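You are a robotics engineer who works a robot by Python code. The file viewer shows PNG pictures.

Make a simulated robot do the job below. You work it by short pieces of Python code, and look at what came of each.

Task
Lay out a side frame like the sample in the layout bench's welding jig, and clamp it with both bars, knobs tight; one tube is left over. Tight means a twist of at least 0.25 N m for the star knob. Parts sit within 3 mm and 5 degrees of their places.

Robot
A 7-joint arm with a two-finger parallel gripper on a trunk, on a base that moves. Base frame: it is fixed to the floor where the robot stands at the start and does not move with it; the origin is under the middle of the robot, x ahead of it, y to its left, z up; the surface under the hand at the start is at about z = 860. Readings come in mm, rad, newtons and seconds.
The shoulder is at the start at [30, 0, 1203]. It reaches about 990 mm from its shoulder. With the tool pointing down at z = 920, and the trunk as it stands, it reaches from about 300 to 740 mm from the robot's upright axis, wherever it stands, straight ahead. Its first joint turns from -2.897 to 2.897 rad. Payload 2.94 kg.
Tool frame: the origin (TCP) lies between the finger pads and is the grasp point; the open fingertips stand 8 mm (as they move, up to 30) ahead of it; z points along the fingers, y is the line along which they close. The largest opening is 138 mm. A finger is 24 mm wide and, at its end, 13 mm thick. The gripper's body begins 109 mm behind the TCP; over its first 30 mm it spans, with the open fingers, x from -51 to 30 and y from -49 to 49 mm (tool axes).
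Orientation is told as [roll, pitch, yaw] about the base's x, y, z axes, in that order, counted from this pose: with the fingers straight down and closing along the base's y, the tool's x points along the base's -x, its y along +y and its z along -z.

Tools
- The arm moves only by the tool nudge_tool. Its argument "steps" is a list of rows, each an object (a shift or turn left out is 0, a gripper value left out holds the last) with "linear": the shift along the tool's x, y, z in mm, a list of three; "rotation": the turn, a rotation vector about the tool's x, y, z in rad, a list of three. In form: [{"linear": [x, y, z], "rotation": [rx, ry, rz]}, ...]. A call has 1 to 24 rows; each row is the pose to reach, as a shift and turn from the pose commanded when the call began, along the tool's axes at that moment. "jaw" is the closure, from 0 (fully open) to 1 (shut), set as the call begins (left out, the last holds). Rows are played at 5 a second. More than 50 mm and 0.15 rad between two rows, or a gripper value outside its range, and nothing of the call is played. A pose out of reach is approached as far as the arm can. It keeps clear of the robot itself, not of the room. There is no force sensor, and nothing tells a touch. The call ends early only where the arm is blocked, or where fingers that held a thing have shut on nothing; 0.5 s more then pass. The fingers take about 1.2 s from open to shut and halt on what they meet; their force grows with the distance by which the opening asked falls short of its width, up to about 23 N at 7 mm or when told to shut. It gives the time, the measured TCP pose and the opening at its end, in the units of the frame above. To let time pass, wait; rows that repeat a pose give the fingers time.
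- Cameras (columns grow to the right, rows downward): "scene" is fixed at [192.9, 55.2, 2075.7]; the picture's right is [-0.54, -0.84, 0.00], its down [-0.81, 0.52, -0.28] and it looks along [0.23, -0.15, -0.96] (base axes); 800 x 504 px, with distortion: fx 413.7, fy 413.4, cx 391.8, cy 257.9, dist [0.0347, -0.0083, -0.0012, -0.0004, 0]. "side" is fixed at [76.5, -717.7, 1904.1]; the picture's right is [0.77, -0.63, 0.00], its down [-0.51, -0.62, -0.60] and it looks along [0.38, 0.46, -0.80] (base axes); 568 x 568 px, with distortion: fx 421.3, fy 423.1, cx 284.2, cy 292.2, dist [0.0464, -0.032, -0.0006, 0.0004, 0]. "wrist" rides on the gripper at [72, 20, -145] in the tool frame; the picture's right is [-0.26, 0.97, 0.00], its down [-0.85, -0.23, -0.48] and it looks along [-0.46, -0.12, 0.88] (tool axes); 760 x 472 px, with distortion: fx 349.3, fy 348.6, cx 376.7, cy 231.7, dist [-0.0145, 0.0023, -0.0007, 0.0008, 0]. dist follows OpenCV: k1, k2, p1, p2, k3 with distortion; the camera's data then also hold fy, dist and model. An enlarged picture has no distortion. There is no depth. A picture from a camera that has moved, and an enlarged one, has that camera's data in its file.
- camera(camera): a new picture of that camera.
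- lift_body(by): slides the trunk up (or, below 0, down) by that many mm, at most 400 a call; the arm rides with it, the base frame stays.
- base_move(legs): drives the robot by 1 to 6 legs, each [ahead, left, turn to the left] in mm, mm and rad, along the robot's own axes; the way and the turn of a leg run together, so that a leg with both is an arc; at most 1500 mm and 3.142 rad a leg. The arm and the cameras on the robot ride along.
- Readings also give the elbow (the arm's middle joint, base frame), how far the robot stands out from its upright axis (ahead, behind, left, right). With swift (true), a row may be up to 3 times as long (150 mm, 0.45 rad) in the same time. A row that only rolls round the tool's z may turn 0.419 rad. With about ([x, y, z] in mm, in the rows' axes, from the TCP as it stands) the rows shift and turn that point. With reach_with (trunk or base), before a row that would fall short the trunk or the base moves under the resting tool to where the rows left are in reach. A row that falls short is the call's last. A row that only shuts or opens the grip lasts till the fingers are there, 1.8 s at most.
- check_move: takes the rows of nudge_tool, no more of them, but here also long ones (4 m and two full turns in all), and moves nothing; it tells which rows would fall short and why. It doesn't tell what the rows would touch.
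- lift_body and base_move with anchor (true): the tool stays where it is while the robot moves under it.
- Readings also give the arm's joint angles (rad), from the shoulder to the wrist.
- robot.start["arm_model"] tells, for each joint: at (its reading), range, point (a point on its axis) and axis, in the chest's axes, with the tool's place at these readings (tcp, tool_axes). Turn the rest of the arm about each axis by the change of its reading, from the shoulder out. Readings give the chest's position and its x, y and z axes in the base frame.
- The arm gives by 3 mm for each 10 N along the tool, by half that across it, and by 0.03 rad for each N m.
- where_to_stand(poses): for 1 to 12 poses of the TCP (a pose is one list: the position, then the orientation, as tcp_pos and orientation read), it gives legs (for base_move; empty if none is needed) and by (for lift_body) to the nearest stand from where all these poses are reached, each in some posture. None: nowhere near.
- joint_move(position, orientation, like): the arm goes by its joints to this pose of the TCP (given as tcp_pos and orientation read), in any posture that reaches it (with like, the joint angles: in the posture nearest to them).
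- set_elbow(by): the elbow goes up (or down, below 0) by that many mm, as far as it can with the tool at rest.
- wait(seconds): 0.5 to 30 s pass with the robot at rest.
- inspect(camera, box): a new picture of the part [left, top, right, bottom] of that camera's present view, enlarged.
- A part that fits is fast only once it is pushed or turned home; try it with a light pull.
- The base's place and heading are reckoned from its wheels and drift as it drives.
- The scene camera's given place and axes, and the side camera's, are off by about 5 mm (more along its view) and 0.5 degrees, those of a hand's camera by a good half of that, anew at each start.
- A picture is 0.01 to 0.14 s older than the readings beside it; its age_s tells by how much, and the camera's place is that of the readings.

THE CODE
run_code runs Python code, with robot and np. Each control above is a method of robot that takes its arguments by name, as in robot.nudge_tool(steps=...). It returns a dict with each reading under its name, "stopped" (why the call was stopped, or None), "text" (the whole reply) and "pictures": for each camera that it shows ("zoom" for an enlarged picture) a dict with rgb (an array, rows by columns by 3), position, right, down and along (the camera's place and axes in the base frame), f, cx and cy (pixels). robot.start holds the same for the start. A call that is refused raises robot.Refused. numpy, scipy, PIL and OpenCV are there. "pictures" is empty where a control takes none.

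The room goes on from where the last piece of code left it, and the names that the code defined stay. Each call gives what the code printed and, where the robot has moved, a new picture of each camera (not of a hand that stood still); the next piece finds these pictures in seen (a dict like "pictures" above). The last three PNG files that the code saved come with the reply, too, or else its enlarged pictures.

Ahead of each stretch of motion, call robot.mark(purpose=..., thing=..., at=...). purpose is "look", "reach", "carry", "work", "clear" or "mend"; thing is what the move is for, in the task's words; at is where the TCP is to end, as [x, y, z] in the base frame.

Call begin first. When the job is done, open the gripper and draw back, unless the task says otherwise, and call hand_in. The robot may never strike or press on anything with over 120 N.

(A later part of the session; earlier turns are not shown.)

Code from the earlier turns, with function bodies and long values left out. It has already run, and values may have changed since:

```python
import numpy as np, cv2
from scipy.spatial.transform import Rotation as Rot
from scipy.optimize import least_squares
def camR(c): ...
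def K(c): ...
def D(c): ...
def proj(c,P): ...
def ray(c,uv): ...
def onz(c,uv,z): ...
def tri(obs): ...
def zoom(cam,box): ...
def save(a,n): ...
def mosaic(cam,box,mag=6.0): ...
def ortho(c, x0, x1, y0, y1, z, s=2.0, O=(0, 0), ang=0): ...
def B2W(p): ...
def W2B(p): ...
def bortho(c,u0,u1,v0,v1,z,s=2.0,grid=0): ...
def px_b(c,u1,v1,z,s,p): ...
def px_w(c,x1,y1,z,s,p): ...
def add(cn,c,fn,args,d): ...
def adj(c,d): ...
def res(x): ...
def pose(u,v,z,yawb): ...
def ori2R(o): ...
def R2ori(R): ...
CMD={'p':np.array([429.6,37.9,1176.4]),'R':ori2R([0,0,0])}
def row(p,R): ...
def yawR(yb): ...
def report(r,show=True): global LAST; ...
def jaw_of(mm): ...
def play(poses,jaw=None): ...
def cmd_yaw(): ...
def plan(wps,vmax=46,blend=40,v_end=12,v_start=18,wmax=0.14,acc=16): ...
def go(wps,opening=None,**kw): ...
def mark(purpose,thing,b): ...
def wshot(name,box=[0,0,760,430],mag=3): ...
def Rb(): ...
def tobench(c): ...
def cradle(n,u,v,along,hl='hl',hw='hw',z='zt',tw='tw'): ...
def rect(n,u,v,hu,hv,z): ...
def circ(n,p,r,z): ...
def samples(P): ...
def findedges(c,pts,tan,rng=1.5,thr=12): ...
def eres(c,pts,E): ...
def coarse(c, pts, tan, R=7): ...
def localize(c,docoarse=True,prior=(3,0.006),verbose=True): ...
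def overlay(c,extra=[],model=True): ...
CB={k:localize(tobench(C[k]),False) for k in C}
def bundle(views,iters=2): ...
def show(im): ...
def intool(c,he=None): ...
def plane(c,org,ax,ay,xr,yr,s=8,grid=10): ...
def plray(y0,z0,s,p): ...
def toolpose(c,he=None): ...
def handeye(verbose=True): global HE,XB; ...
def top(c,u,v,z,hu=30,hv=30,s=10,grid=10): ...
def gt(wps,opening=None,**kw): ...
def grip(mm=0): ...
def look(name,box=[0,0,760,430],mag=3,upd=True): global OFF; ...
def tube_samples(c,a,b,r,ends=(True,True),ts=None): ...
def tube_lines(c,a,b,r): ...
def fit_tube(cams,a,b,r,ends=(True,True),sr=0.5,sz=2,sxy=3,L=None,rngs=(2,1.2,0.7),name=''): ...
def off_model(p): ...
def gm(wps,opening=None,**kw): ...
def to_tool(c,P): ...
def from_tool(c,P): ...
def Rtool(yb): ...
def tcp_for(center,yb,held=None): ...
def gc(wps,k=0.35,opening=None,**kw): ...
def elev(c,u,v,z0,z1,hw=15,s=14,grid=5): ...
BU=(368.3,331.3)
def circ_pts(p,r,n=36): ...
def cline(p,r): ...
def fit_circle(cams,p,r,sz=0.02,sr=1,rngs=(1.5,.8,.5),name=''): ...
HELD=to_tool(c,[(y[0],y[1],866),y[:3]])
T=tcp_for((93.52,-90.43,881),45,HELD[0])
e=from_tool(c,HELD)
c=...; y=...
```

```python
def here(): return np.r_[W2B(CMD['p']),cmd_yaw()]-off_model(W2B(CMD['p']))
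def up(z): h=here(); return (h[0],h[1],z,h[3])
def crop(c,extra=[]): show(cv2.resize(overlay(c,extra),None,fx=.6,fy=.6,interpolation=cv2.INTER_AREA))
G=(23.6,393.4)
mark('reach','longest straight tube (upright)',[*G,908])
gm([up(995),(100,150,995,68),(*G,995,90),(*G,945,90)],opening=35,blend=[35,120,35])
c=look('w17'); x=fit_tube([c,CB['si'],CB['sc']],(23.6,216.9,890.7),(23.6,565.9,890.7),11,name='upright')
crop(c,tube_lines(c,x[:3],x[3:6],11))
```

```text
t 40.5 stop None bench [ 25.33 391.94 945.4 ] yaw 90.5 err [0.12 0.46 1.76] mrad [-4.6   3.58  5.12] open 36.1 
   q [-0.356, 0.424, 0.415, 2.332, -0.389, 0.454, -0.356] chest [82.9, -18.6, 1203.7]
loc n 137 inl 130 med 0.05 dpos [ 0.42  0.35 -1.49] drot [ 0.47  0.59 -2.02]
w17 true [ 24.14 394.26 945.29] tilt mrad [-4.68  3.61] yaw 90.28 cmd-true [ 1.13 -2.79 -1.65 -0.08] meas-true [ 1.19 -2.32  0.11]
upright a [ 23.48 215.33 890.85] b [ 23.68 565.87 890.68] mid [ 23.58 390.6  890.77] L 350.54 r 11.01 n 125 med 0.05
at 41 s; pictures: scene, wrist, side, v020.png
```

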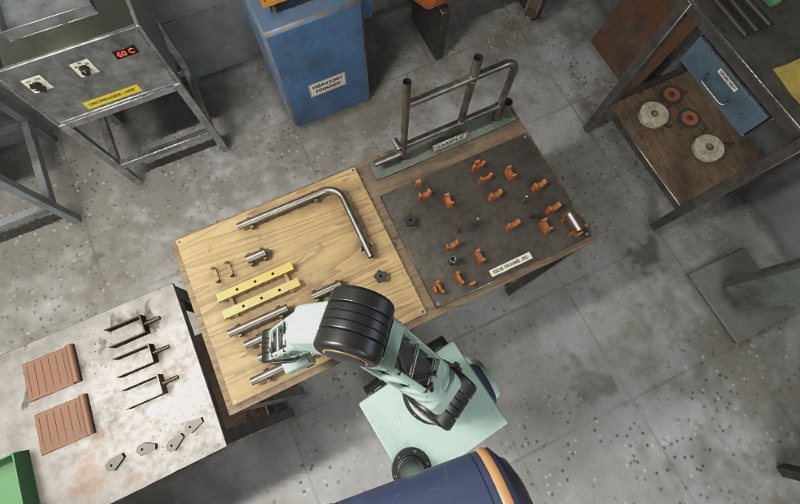

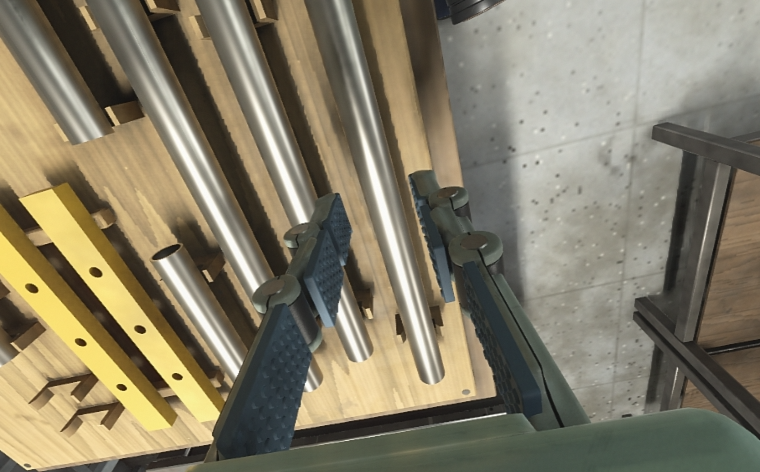

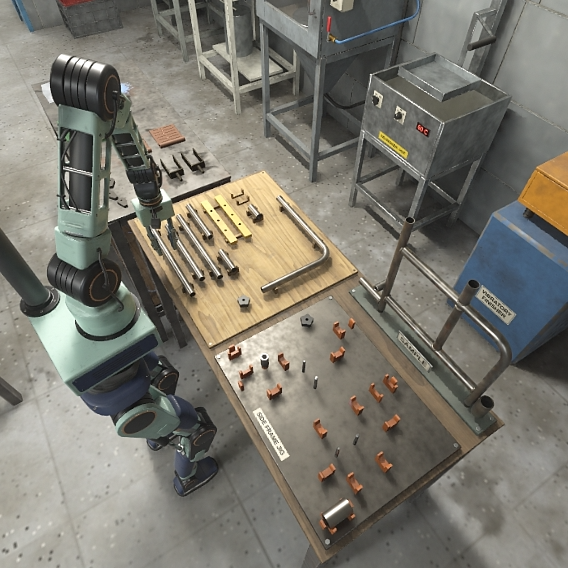

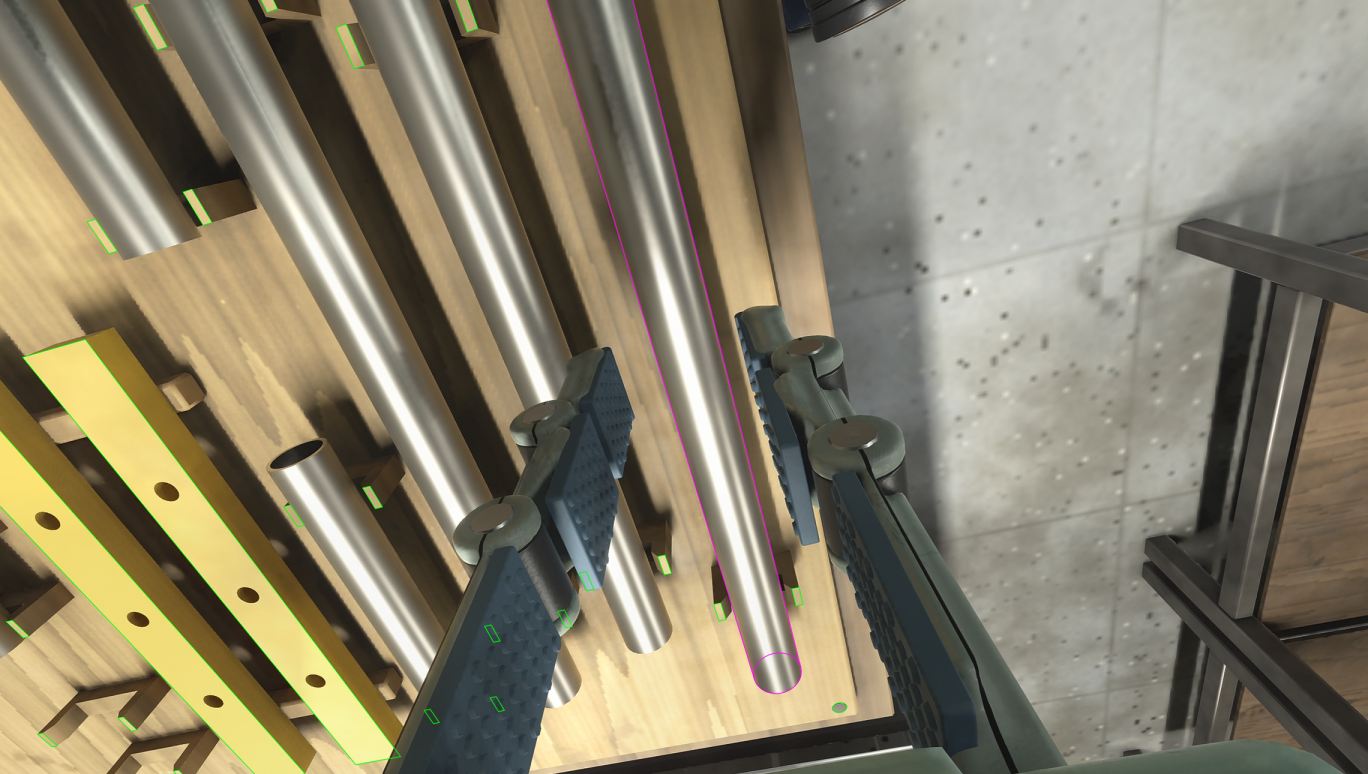

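```python
gc([(*G,908,90)],v_start=12,v_end=7)
grip(0)
c=look('w18'); x=fit_tube([c],(23.6,216.9,890.7),(23.6,565.9,890.7),11,sr=.02,sz=.5,L=349,name='upright')
HELD=to_tool(c,[x[:3],x[3:6]]); print(HELD)
assert 19<LAST['opening']<24
T=tcp_for((188.5,-113.4,900.7),0); print(T)
mark('carry','longest straight tube (upright)',T)
gm([up(1000),(T[0],T[1],1000,0),(T[0],T[1],T[2]+30,0)],blend=[45,30],v_end=5,acc=12)
c=look('w19'); e=from_tool(c,HELD); print(e); x=fit_tube([c],e[0],e[1],11,sr=.02,sz=2,L=349,name='upright')
crop(c,tube_lines(c,x[:3],x[3:6],11))
```

```text
t 41.6 stop None bench [ 25.06 390.9  909.  ] yaw 90.5 err [-0.05 -0.27  2.46] mrad [-3.85  1.48  6.82] open 36.1 
   q [-0.44, 0.52, 0.319, 2.335, -0.476, 0.349, -0.278] chest [82.7, -18.8, 1203.7]
t 42.3 stop None bench [ 26.13 391.24 906.6 ] yaw 89.9 err [ 1.05 -0.07  0.06] mrad [-3.84  1.5  -3.18] open 21.9 
   q [-0.443, 0.522, 0.314, 2.335, -0.476, 0.344, -0.272] chest [82.8, -18.6, 1203.7]
loc n 72 inl 67 med 0.01 dpos [-0.23 -0.14 -0.17] drot [1.22 0.4  2.02]
w18 true [ 24.03 393.24 907.87] tilt mrad [-2.92  1.45] yaw 89.94 cmd-true [ 1.05 -2.07 -1.32  0.17] meas-true [ 2.1  -2.   -1.27]
upright a [ 23.83 216.67 890.67] b [ 23.62 565.67 890.63] mid [ 23.73 391.17 890.65] L 349.00 r 11.00 n 25 med 0.05
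[[ 176.52   -0.03   17.71]
 [-172.48    0.57   16.73]]
[ 190.52 -113.67  917.92]
t 46.2 stop None bench [ 191.07 -115.01  947.6 ] yaw 0.4 err [-1.95  0.56  1.1 ] mrad [-0.75  2.11  2.92] open 21.9 
   q [0.627, 0.595, -0.089, 1.923, 0.084, 0.627, -0.644] chest [82.9, -18.8, 1203.7]
loc n 162 inl 153 med 0.00 dpos [ 0.4   0.34 -1.77] drot [ 1.55 -0.52 -1.94]
w19 true [ 188.96 -112.94  947.26] tilt mrad [0.4  1.52] yaw 0.16 cmd-true [ 4.11 -2.38 -0.76  0.04] meas-true [ 2.11 -2.07  0.34]
[[  12.41 -113.44  929.82]
 [ 361.41 -111.89  930.27]]
upright a [  12.47 -113.57  929.43] b [ 361.47 -111.88  930.44] mid [ 186.97 -112.73  929.93] L 349.00 r 11.00 n 24 med 0.08
at 46 s; pictures: scene, wrist, side, v021.png
```

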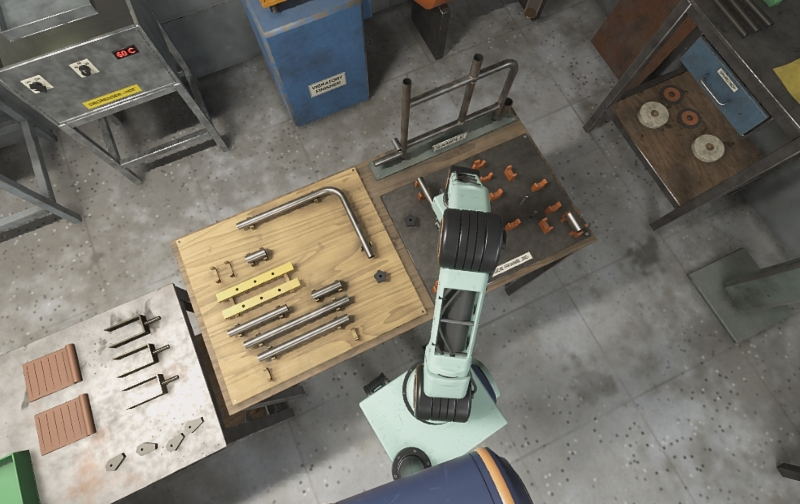

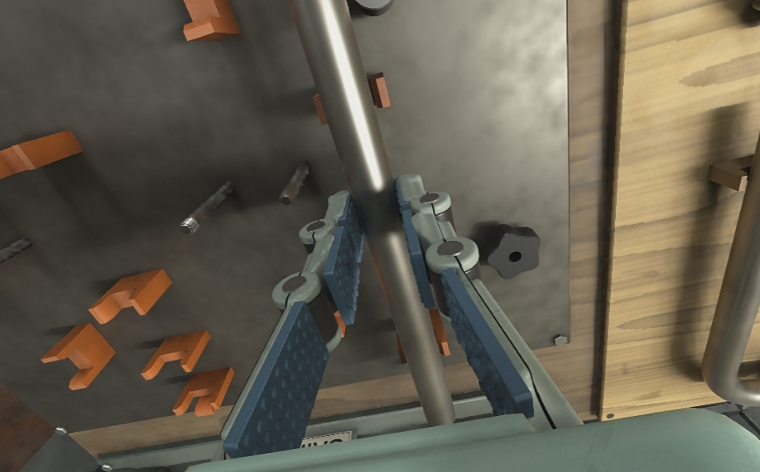

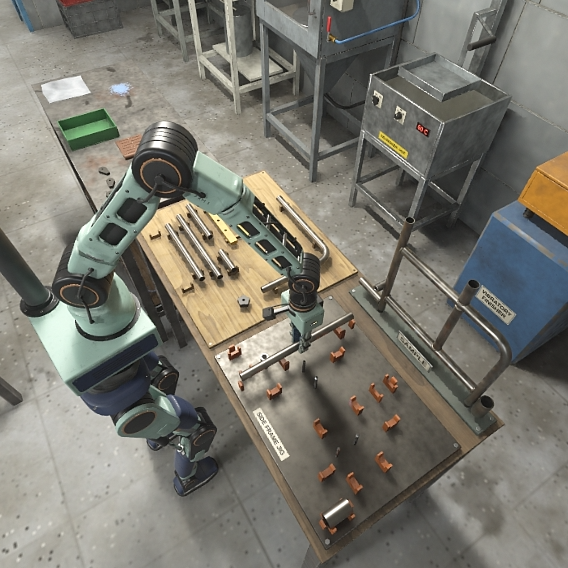

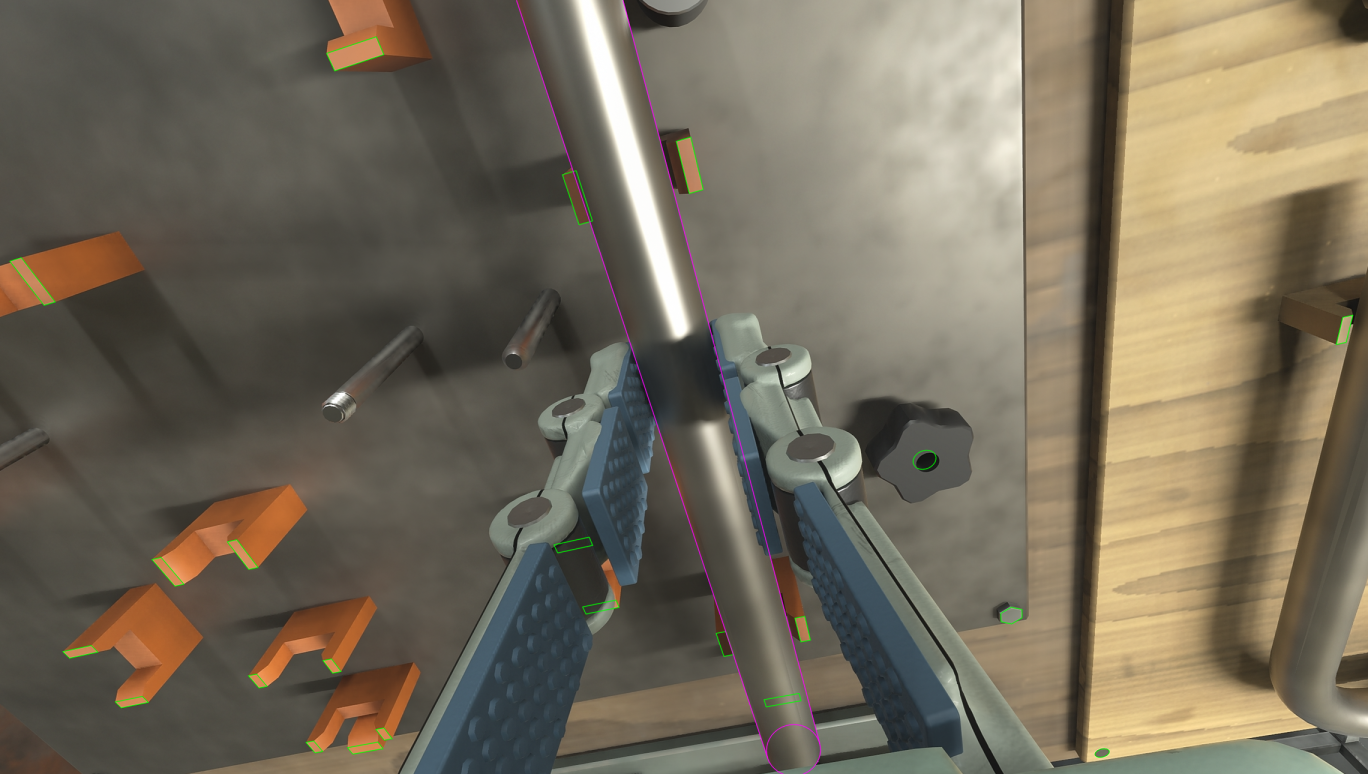

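```python
NV=[19]
def lk(**kw):
    NV[0]+=1; return look('w%d'%NV[0],**kw)
def fixedshot(cam,box,mag=6):
    m=mosaic(cam,box,mag); b=CB['sc' if cam=='scene' else 'si']
    for k in ('position','right','down','along'): m[k]=b[k]
    return m
gc([(T[0],T[1]-.2,T[2]+24,-0.15),(T[0],T[1]-.2,T[2]+11,-0.15)],k=0.6,blend=2,v_start=5,v_end=5,acc=2)
c=lk(); e=from_tool(c,HELD); print(e,e.mean(0))
assert np.abs(e.mean(0)[:2]-[188.5,-113.4]).max()<1.8 and e[:,2].mean()<913.5
gc([(T[0],T[1],T[2]-0.8,-0.12)],k=0.85,v_start=5,v_end=4,acc=1)
c=lk(); e=from_tool(c,HELD); print(e,e.mean(0))
if e[:,2].mean()<901.5:
    mark('clear','longest straight tube (upright)',T+[0,0,70]); grip(33)
    c=lk(); s=fixedshot('side',[225,305,370,400]); x=fit_tube([c,s],e[0],e[1],11,sr=.02,sz=2,name='upright')
    show(overlay(s,tube_lines(s,x[:3],x[3:6],11)))
```

```text
t 47.4 stop None bench [ 194.52 -115.98  927.8 ] yaw -0.1 err [ 0.5  -0.09 -0.1 ] mrad [-0.74  2.11 -1.83] open 21.9 
   q [0.63, 0.641, -0.084, 1.913, 0.091, 0.592, -0.642] chest [82.9, -18.8, 1203.7]
loc n 121 inl 116 med 0.00 dpos [-0.56 -0.31 -0.74] drot [ 1.77 -1.26 -1.36]
w20 true [ 191.56 -114.49  928.54] tilt mrad [0.63 0.79] yaw -0.33 cmd-true [ 2.45 -1.46 -0.64  0.28] meas-true [ 2.96 -1.49 -0.74]
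[[  15.03 -113.51  910.97]
 [ 364.03 -114.89  911.67]] [ 189.53 -114.2   911.32]
t 48.3 stop None bench [ 192.81 -116.8   915.8 ] yaw 0.3 err [-0.38 -1.61 -0.56] mrad [2.11 0.75 2.79] open 21.9 
   q [0.634, 0.66, -0.08, 1.918, 0.091, 0.567, -0.649] chest [83.0, -18.8, 1203.7]
loc n 117 inl 112 med 0.00 dpos [-0.19  1.68  0.86] drot [-0.76  0.74 -1.88]
w21 true [ 189.92 -113.73  918.04] tilt mrad [1.09 1.79] yaw 0.10 cmd-true [ 3.06 -1.43 -1.68  0.05] meas-true [ 2.89 -3.07 -2.24]
[[  13.37 -114.05  900.64]
 [ 362.37 -112.83  901.  ]] [ 187.87 -113.44  900.82]
t 48.8 stop None bench [ 192.82 -116.9   915.8 ] yaw 0.3 err [-0.38 -1.71 -0.56] mrad [2.11 0.75 2.79] open 33.3 
   q [0.634, 0.661, -0.08, 1.918, 0.091, 0.567, -0.649] chest [82.8, -18.7, 1203.7]
loc n 118 inl 114 med 0.01 dpos [-0.28  1.68  0.81] drot [-1.23  0.65 -1.63]
w22 true [ 189.86 -113.88  918.  ] tilt mrad [0.63 1.7 ] yaw 0.12 cmd-true [ 3.12 -1.28 -1.64  0.03] meas-true [ 2.96 -3.02 -2.2 ]
upright a [  13.26 -114.37  901.06] b [ 362.26 -112.77  900.86] mid [ 187.76 -113.57  900.96] L 349.01 r 10.99 n 77 med 0.04
at 49 s; pictures: scene, wrist, side, v022.png
```

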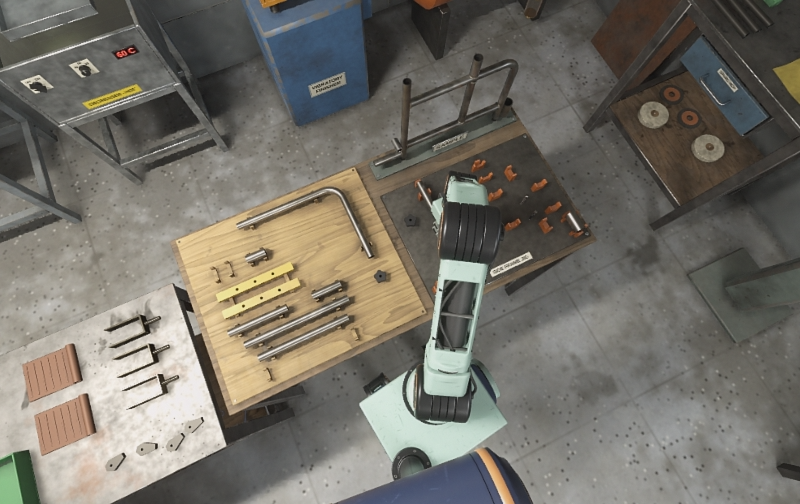

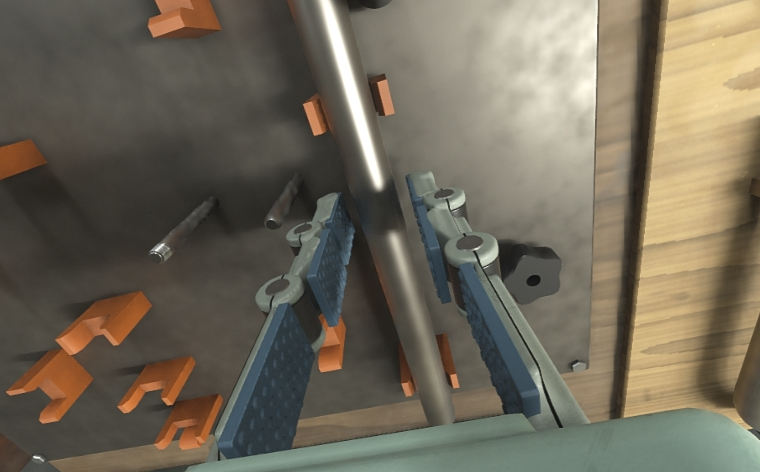

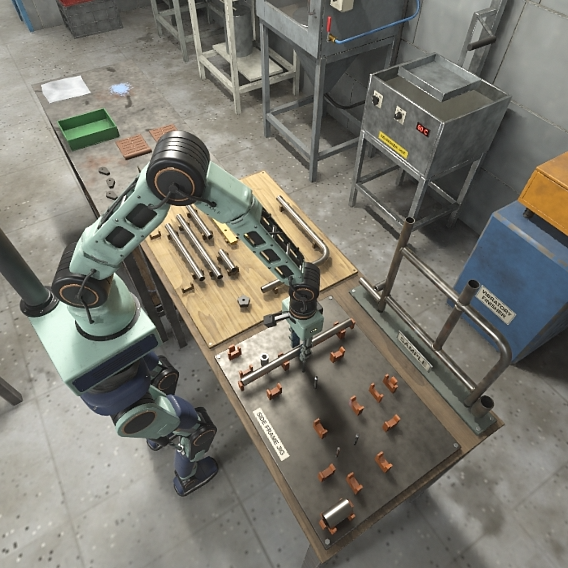

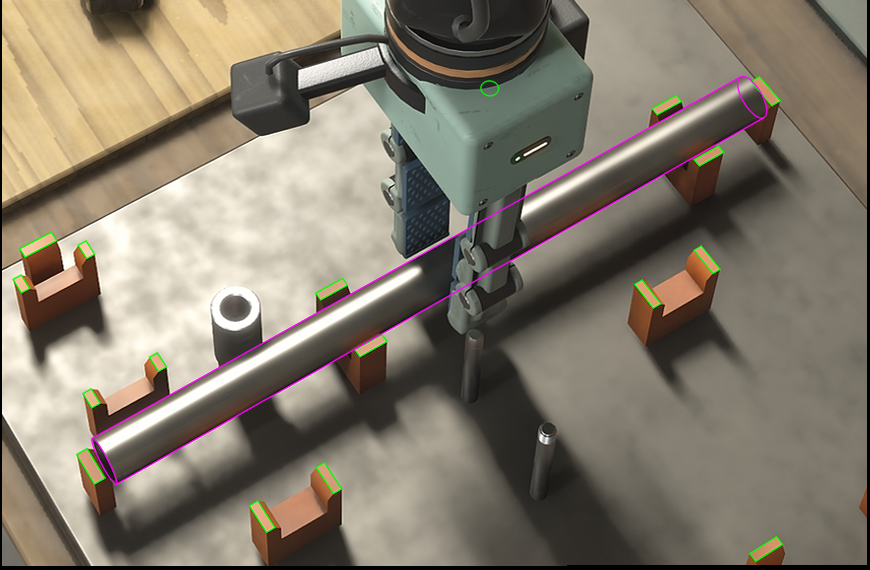

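```python
handeye(False)
G=(468.4,222.5)
mark('reach','bent tube',[*G,906])
gm([up(1000),(*G,1000,90),(*G,942,90)],opening=38,blend=[35,35],v_end=7)
c=lk(); x=fit_tube([c],(468.4,175,890.8),(468.4,449.6,890.8),11,(0,1),sr=.02,sz=.3,name='bentL')
gc([(*G,905.5,90)],v_start=12,v_end=7)
c=lk(); crop(c)
```

```text
t 52.4 stop None bench [469.81 221.92 941.6 ] yaw 90.4 err [-0.31  0.96  0.83] mrad [-3.22 -1.62  3.13] open 38.4 
   q [0.112, 1.141, 0.278, 0.871, -0.276, 1.155, -1.332] chest [82.9, -18.6, 1203.7]
loc n 76 inl 72 med 0.03 dpos [ 0.73 -0.98 -1.35] drot [ 1.71 -0.24  0.71]
w23 true [468.7  222.69 941.61] tilt mrad [-1.51 -2.19] yaw 90.33 cmd-true [ 1.54 -1.69 -0.84 -0.13] meas-true [ 1.12 -0.77 -0.01]
bentL a [468.37 174.99 890.64] b [468.44 449.36 890.66] mid [468.4  312.18 890.65] L 274.36 r 10.98 n 37 med 0.10
t 53.5 stop None bench [470.73 220.23 903.6 ] yaw 90.4 err [ 0.5  -0.79 -0.81] mrad [-1.36 -2.86  5.13] open 38.4 
   q [0.11, 1.194, 0.269, 0.873, -0.283, 1.101, -1.328] chest [82.7, -18.7, 1203.7]
loc n 35 inl 35 med 0.01 dpos [-0.48  0.5   0.42] drot [ 0.67  0.4  -0.53]
w24 true [468.39 222.3  905.3 ] tilt mrad [-0.54 -2.53] yaw 90.26 cmd-true [ 1.74 -1.35 -0.89 -0.17] meas-true [ 2.34 -2.07 -1.7 ]
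at 53 s; pictures: scene, wrist, side, v023.png
```

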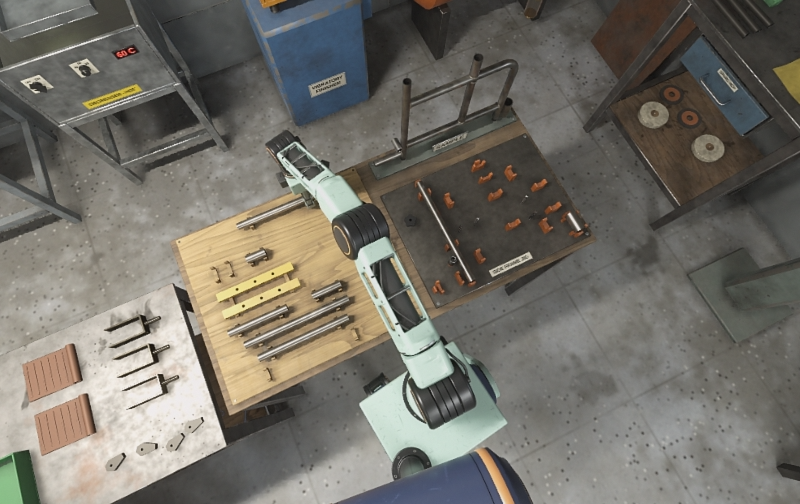

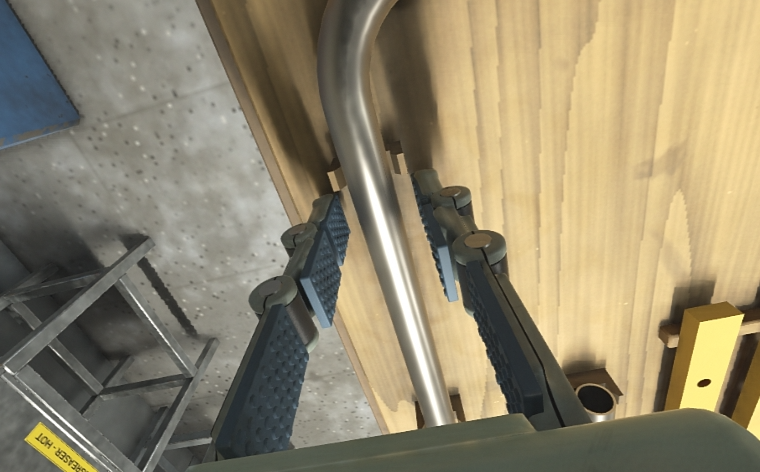

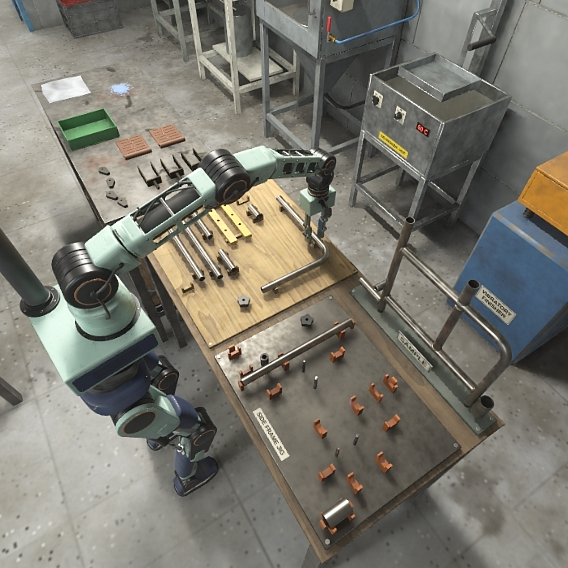

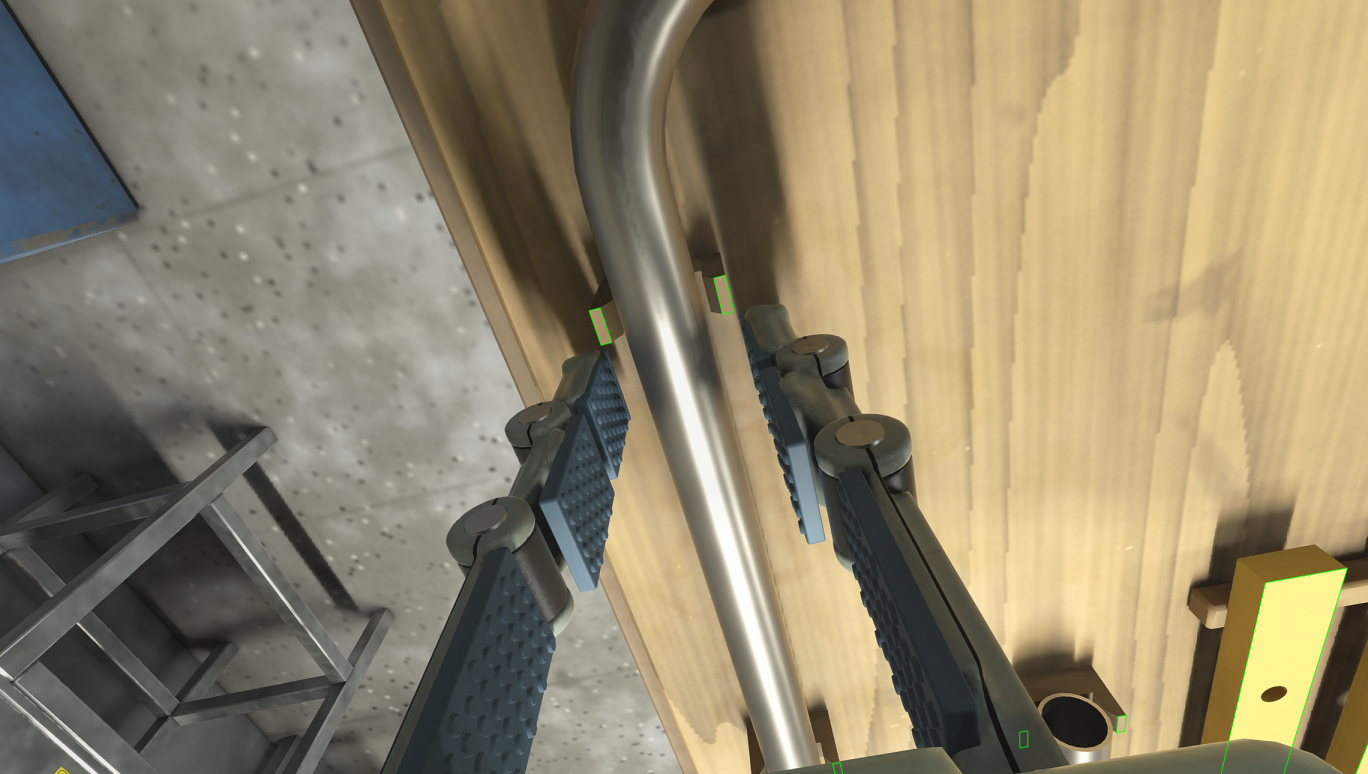

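```python
BENT=np.array([[468.4,175,890.8],[468.4,449.5,890.8],[208.1,121.38,890.8],[415,121.38,890.8]])
def fit_bent(cams,P,sp=2,sa=(.01,.02,.01),rngs=(2.5,1.5,.8)):
    P=np.array(P); cen=P[0]+(P[1]-P[0])*0.17; x=np.zeros(6)
    tf=lambda x:Rot.from_rotvec(x[3:]).apply(P-cen)+cen+x[:3]
    def smp(c,x):
        Q=tf(x); a=tube_samples(c,Q[0],Q[1],11,(0,1)); b=tube_samples(c,Q[2],Q[3],11,(1,0)); return np.r_[a[0],b[0]],np.r_[a[1],b[1]]
    for rng in rngs:
        Es=[findedges(c,*smp(c,x),rng) for c in cams]; fs=rng/4
        raw=lambda x:np.concatenate([eres(c,smp(c,x)[0],E) for c,E in zip(cams,Es)])
        def f(x):
            r_=raw(x)/fs; return np.r_[np.sign(r_)*np.sqrt(np.log1p(r_*r_)),x[:3]/sp,x[3:]/np.array(sa)]
        x=least_squares(f,x,x_scale=[1,1,1,.005,.005,.005]).x
    print('bent',tf(x).round(2).tolist(),'n',len(raw(x)),'med %.2f'%np.median(abs(raw(x)))); return tf(x)
def bent_lines(c,Q): return tube_lines(c,Q[0],Q[1],11)+tube_lines(c,Q[2],Q[3],11)
grip(0)
c=lk(); s=fixedshot('side',[250,180,345,305]); Q=fit_bent([c,s],BENT,1,(.002,.002,.005))
HELD=to_tool(c,Q); print(HELD)
mark('carry','bent tube',[273.5,-352.5,915.5])
gm([up(955)],v_start=3,v_end=6,acc=3)
c=lk(); e=from_tool(c,HELD); print(e)
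s=fixedshot('side',[250,165,345,300]); show(overlay(s,bent_lines(s,e)))
```

```text
t 54.2 stop None bench [470.86 220.04 903.5 ] yaw 89.8 err [ 0.6  -0.99 -0.91] mrad [-1.75 -5.82 -4.87] open 21.6 
   q [0.11, 1.194, 0.267, 0.874, -0.281, 1.1, -1.319] chest [82.8, -18.7, 1203.7]
loc n 40 inl 39 med 0.03 dpos [-0.03  0.6   0.22] drot [0.35 3.46 0.61]
w25 true [468.45 222.18 904.91] tilt mrad [-0.91 -2.47] yaw 89.75 cmd-true [ 1.69 -1.23 -0.5   0.34] meas-true [ 2.41 -2.14 -1.41]
bent [[468.01, 174.89, 890.87], [468.16, 449.39, 890.61], [207.68, 121.41, 891.03], [414.58, 121.3, 890.95]] n 103 med 0.09
[[  47.28    0.26   14.08]
 [-227.22    1.31   14.09]
 [ 101.89  260.35   13.33]
 [ 101.1    53.45   13.92]]
t 56.5 stop None bench [470.68 220.62 952.9 ] yaw 90.0 err [ 0.51 -0.38 -0.87] mrad [-2.74 -5.7  -1.87] open 21.6 
   q [0.112, 1.115, 0.274, 0.883, -0.272, 1.166, -1.321] chest [83.2, -18.7, 1203.7]
loc n 83 inl 78 med 0.04 dpos [-0.63  0.07  0.28] drot [-1.83 -0.15 -1.71]
w26 true [468.37 221.89 954.28] tilt mrad [-4.08 -6.07] yaw 89.79 cmd-true [ 1.76 -0.96 -0.51  0.3 ] meas-true [ 2.32 -1.27 -1.38]
[[468.02 174.56 940.39]
 [467.98 449.06 939.26]
 [207.73 120.9  939.78]
 [414.62 120.93 940.44]]
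at 56 s; pictures: scene, wrist, side, v024.png
```

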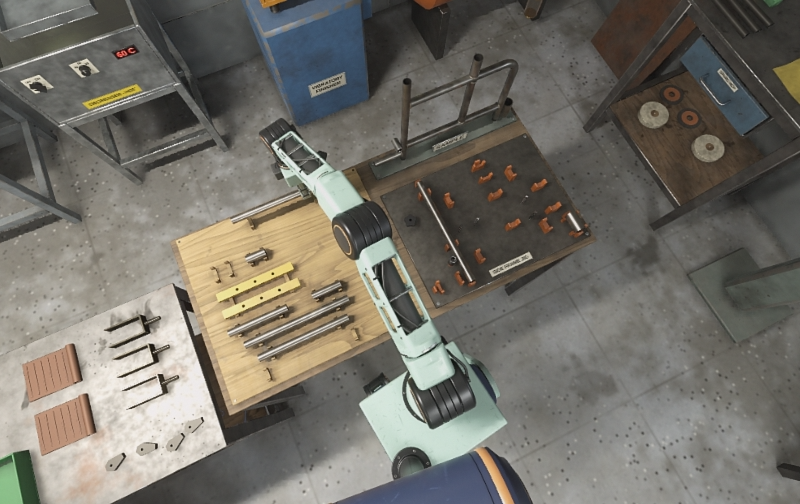

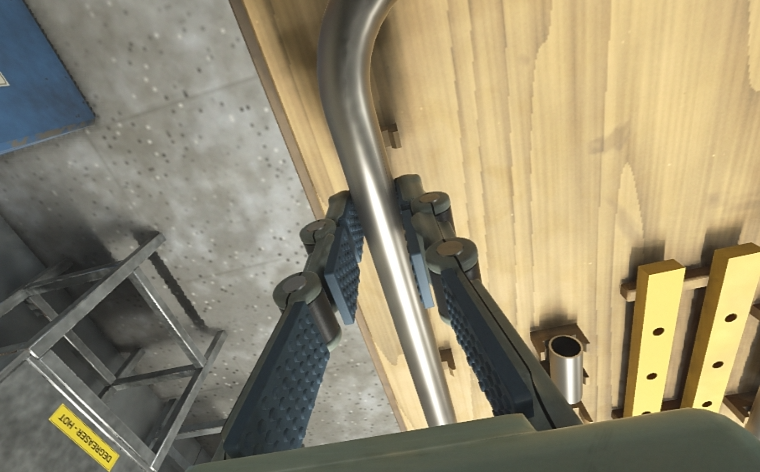

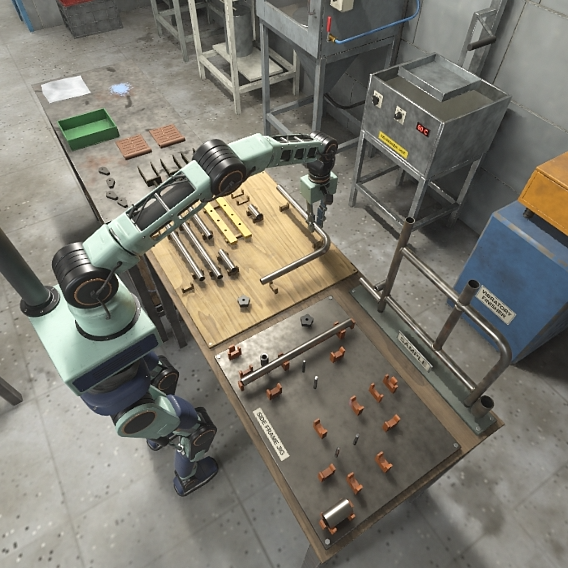

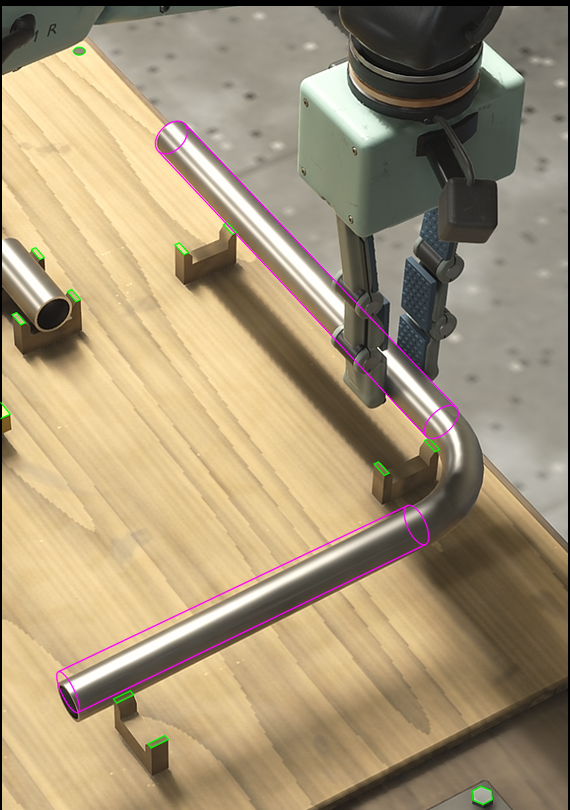

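```python
e0=Rot.from_rotvec([0,-0.022,0]).apply(e-e[0])+e[0]
Q=fit_bent([c,s],e0); HELD0=HELD.copy(); HELD=to_tool(c,Q); print(HELD)
YB=89.8
T=tcp_for((273.5,175-574.8,901),YB,HELD0[0]); print(T)
ps=plan([up(1000),(400,150,1000,90),(T[0],T[1],1000,YB),(T[0],T[1],T[2]+42,YB)])
print(robot.check_move(steps=[row(p,R) for p,R in ps[:24]])['text'])
gm([up(1000),(400,150,1000,90),(T[0],T[1],1000,YB),(T[0],T[1],T[2]+42,YB)],blend=[22,50,22],vmax=40,v_start=6,v_end=4,acc=8)
c=lk(); e=from_tool(c,HELD); print(e)
s=fixedshot('side',[305,305,440,520]); s2=fixedshot('scene',[430,160,600,245]); Q=fit_bent([c,s,s2],e)
show(overlay(s,bent_lines(s,Q))); show(overlay(s2,bent_lines(s2,Q)))
```

```text
bent [[467.81, 174.41, 940.03], [468.86, 448.9, 939.13], [207.48, 121.76, 930.49], [414.24, 120.99, 938.21]] n 100 med 0.10
[[  47.43    0.47   14.44]
 [-227.07    0.43   14.23]
 [ 101.    260.65   22.62]
 [ 101.04   53.86   16.15]]
[ 273.93 -352.52  915.08]
every row is in reach
t 62.0 stop None bench [ 277.25 -353.75  959.1 ] yaw 90.0 err [0.64 0.5  3.39] mrad [3.1  0.61 0.61] open 21.6 
   q [1.031, 1.155, 0.274, 0.789, -0.267, 1.223, -2.269] chest [83.6, -17.5, 1202.9]
loc n 152 inl 148 med 0.04 dpos [-0.25 -0.59 -0.81] drot [-1.59 -0.11 -1.22]
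w27 true [ 274.35 -352.79  959.55] tilt mrad [1.18 0.96] yaw 89.87 cmd-true [ 2.33 -1.54 -3.84  0.13] meas-true [ 2.9  -0.96 -0.45]
[[ 273.76 -400.2   945.05]
 [ 274.41 -125.7   945.58]
 [  13.46 -453.19  937.06]
 [ 220.26 -453.69  943.33]]
bent [[273.87, -399.83, 944.7], [274.72, -125.33, 945.02], [13.66, -452.62, 932.96], [220.35, -453.28, 942.24]] n 162 med 0.10
at 62 s; pictures: scene, wrist, side, v025.png, v026.png
```

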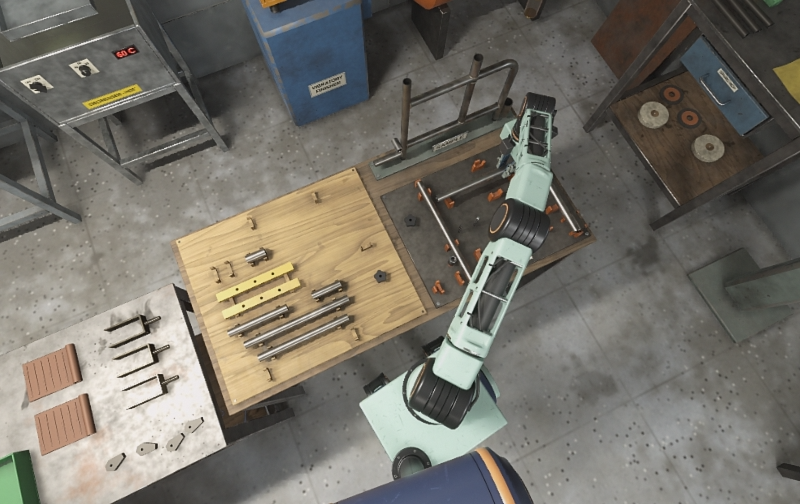

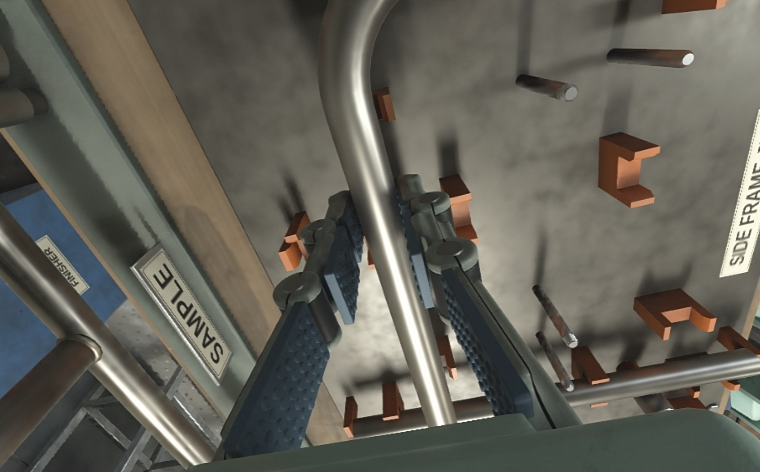

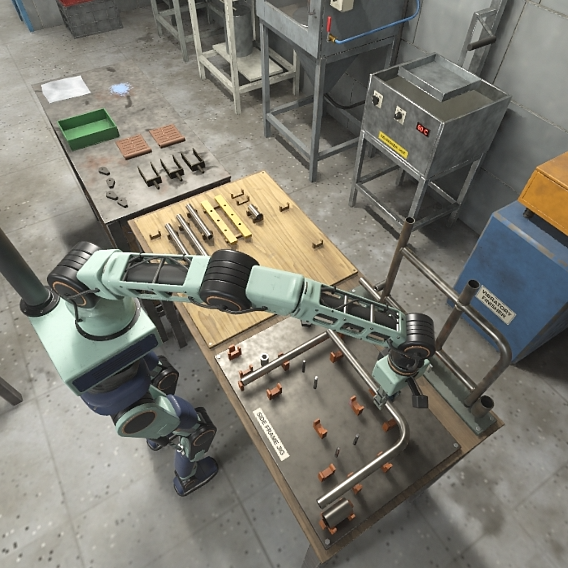

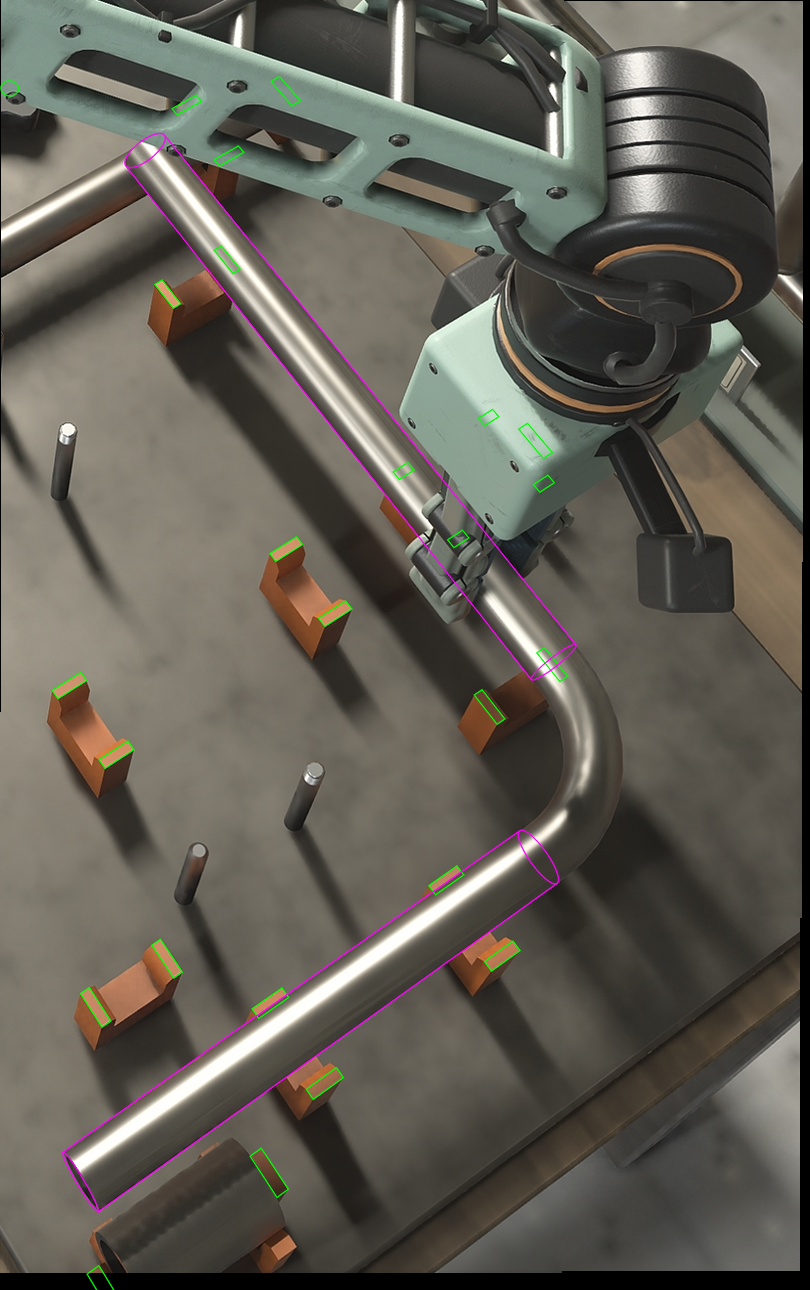

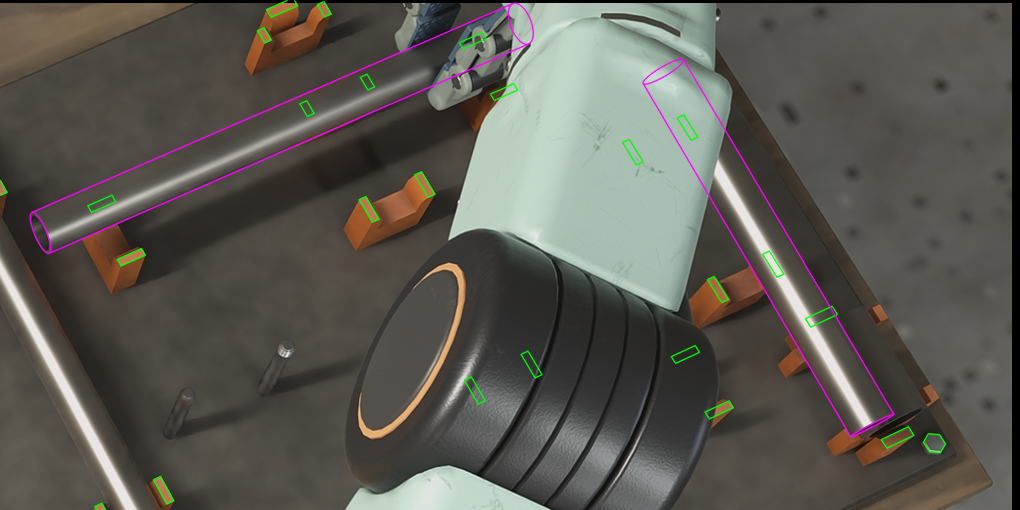

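```python
def kabsch(A,B):
    a,b=A.mean(0),B.mean(0); R=Rot.align_vectors(B-b,A-a)[0].as_matrix(); return b-R@a,R
def rel(dp,drot=(0,0,0),fr=(.3,.65,.9,1.),frl=None,jaw=None):
    """shift (bench mm) and turn (bench rotvec) from the commanded pose; z by fr, the rest by frl"""
    frl=fr if frl is None else frl; p0,R0_=CMD['p'].copy(),CMD['R'].copy(); dp=np.array(dp,float)
    return play([(p0+Rb()@(dp*[g,g,f]),Rot.from_rotvec(Rb()@np.array(drot)*g).as_matrix()@R0_) for f,g in zip(fr,frl)],jaw)
HELD=to_tool(c,Q)
BT=BENT+[-194.9,-574.8,10.1]
p,R=toolpose(c); pt,Rt=kabsch(HELD,BT+[0,0,11.5])
dr=Rot.from_matrix(Rt@R.T).as_rotvec(); dp=pt-p; print(dp,dr*1e3)
rel(dp*[.7,.7,1]+[0,0,1.],dr*[.7,.95,.6],fr=(.1,.3,.55,.78,.93,1),frl=(.3,.65,.9,1,1,1))
c=lk(); e=from_tool(c,HELD); print(e)
s=fixedshot('side',[305,305,440,530]); s2=fixedshot('scene',[430,160,600,245]); Q=fit_bent([c,s,s2],e); print(Q-BT)
show(overlay(s,bent_lines(s,Q)))
```

```text
[  0.15   0.04 -32.39] [-1.1  44.87  3.14]
t 63.6 stop None bench [ 275.91 -353.51  925.8 ] yaw 89.9 err [-0.76  0.89  1.48] mrad [-0.09  1.4  -3.29] open 21.6 
   q [1.005, 1.227, 0.251, 0.733, -0.284, 1.234, -2.255] chest [83.6, -17.7, 1202.9]
loc n 129 inl 123 med 0.02 dpos [-0.2  -0.29 -0.05] drot [-0.21 -0.75 -0.33]
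w28 true [ 273.09 -352.04  927.12] tilt mrad [-1.29 43.31] yaw 89.81 cmd-true [ 3.69 -2.26 -2.8   0.3 ] meas-true [ 2.82 -1.47 -1.32]
[[ 271.93 -399.11  912.42]
 [ 273.09 -124.62  912.01]
 [  11.4  -451.63  911.85]
 [ 218.3  -452.51  912.37]]
bent [[271.86, -399.09, 912.1], [272.95, -124.59, 911.79], [11.35, -451.67, 911.59], [218.24, -452.49, 912.05]] n 173 med 0.08
[[-1.64  0.71 11.2 ]
 [-0.55  0.71 10.89]
 [-1.85  1.75 10.69]
 [-1.86  0.93 11.15]]
at 64 s; pictures: scene, wrist, side, v027.png
```

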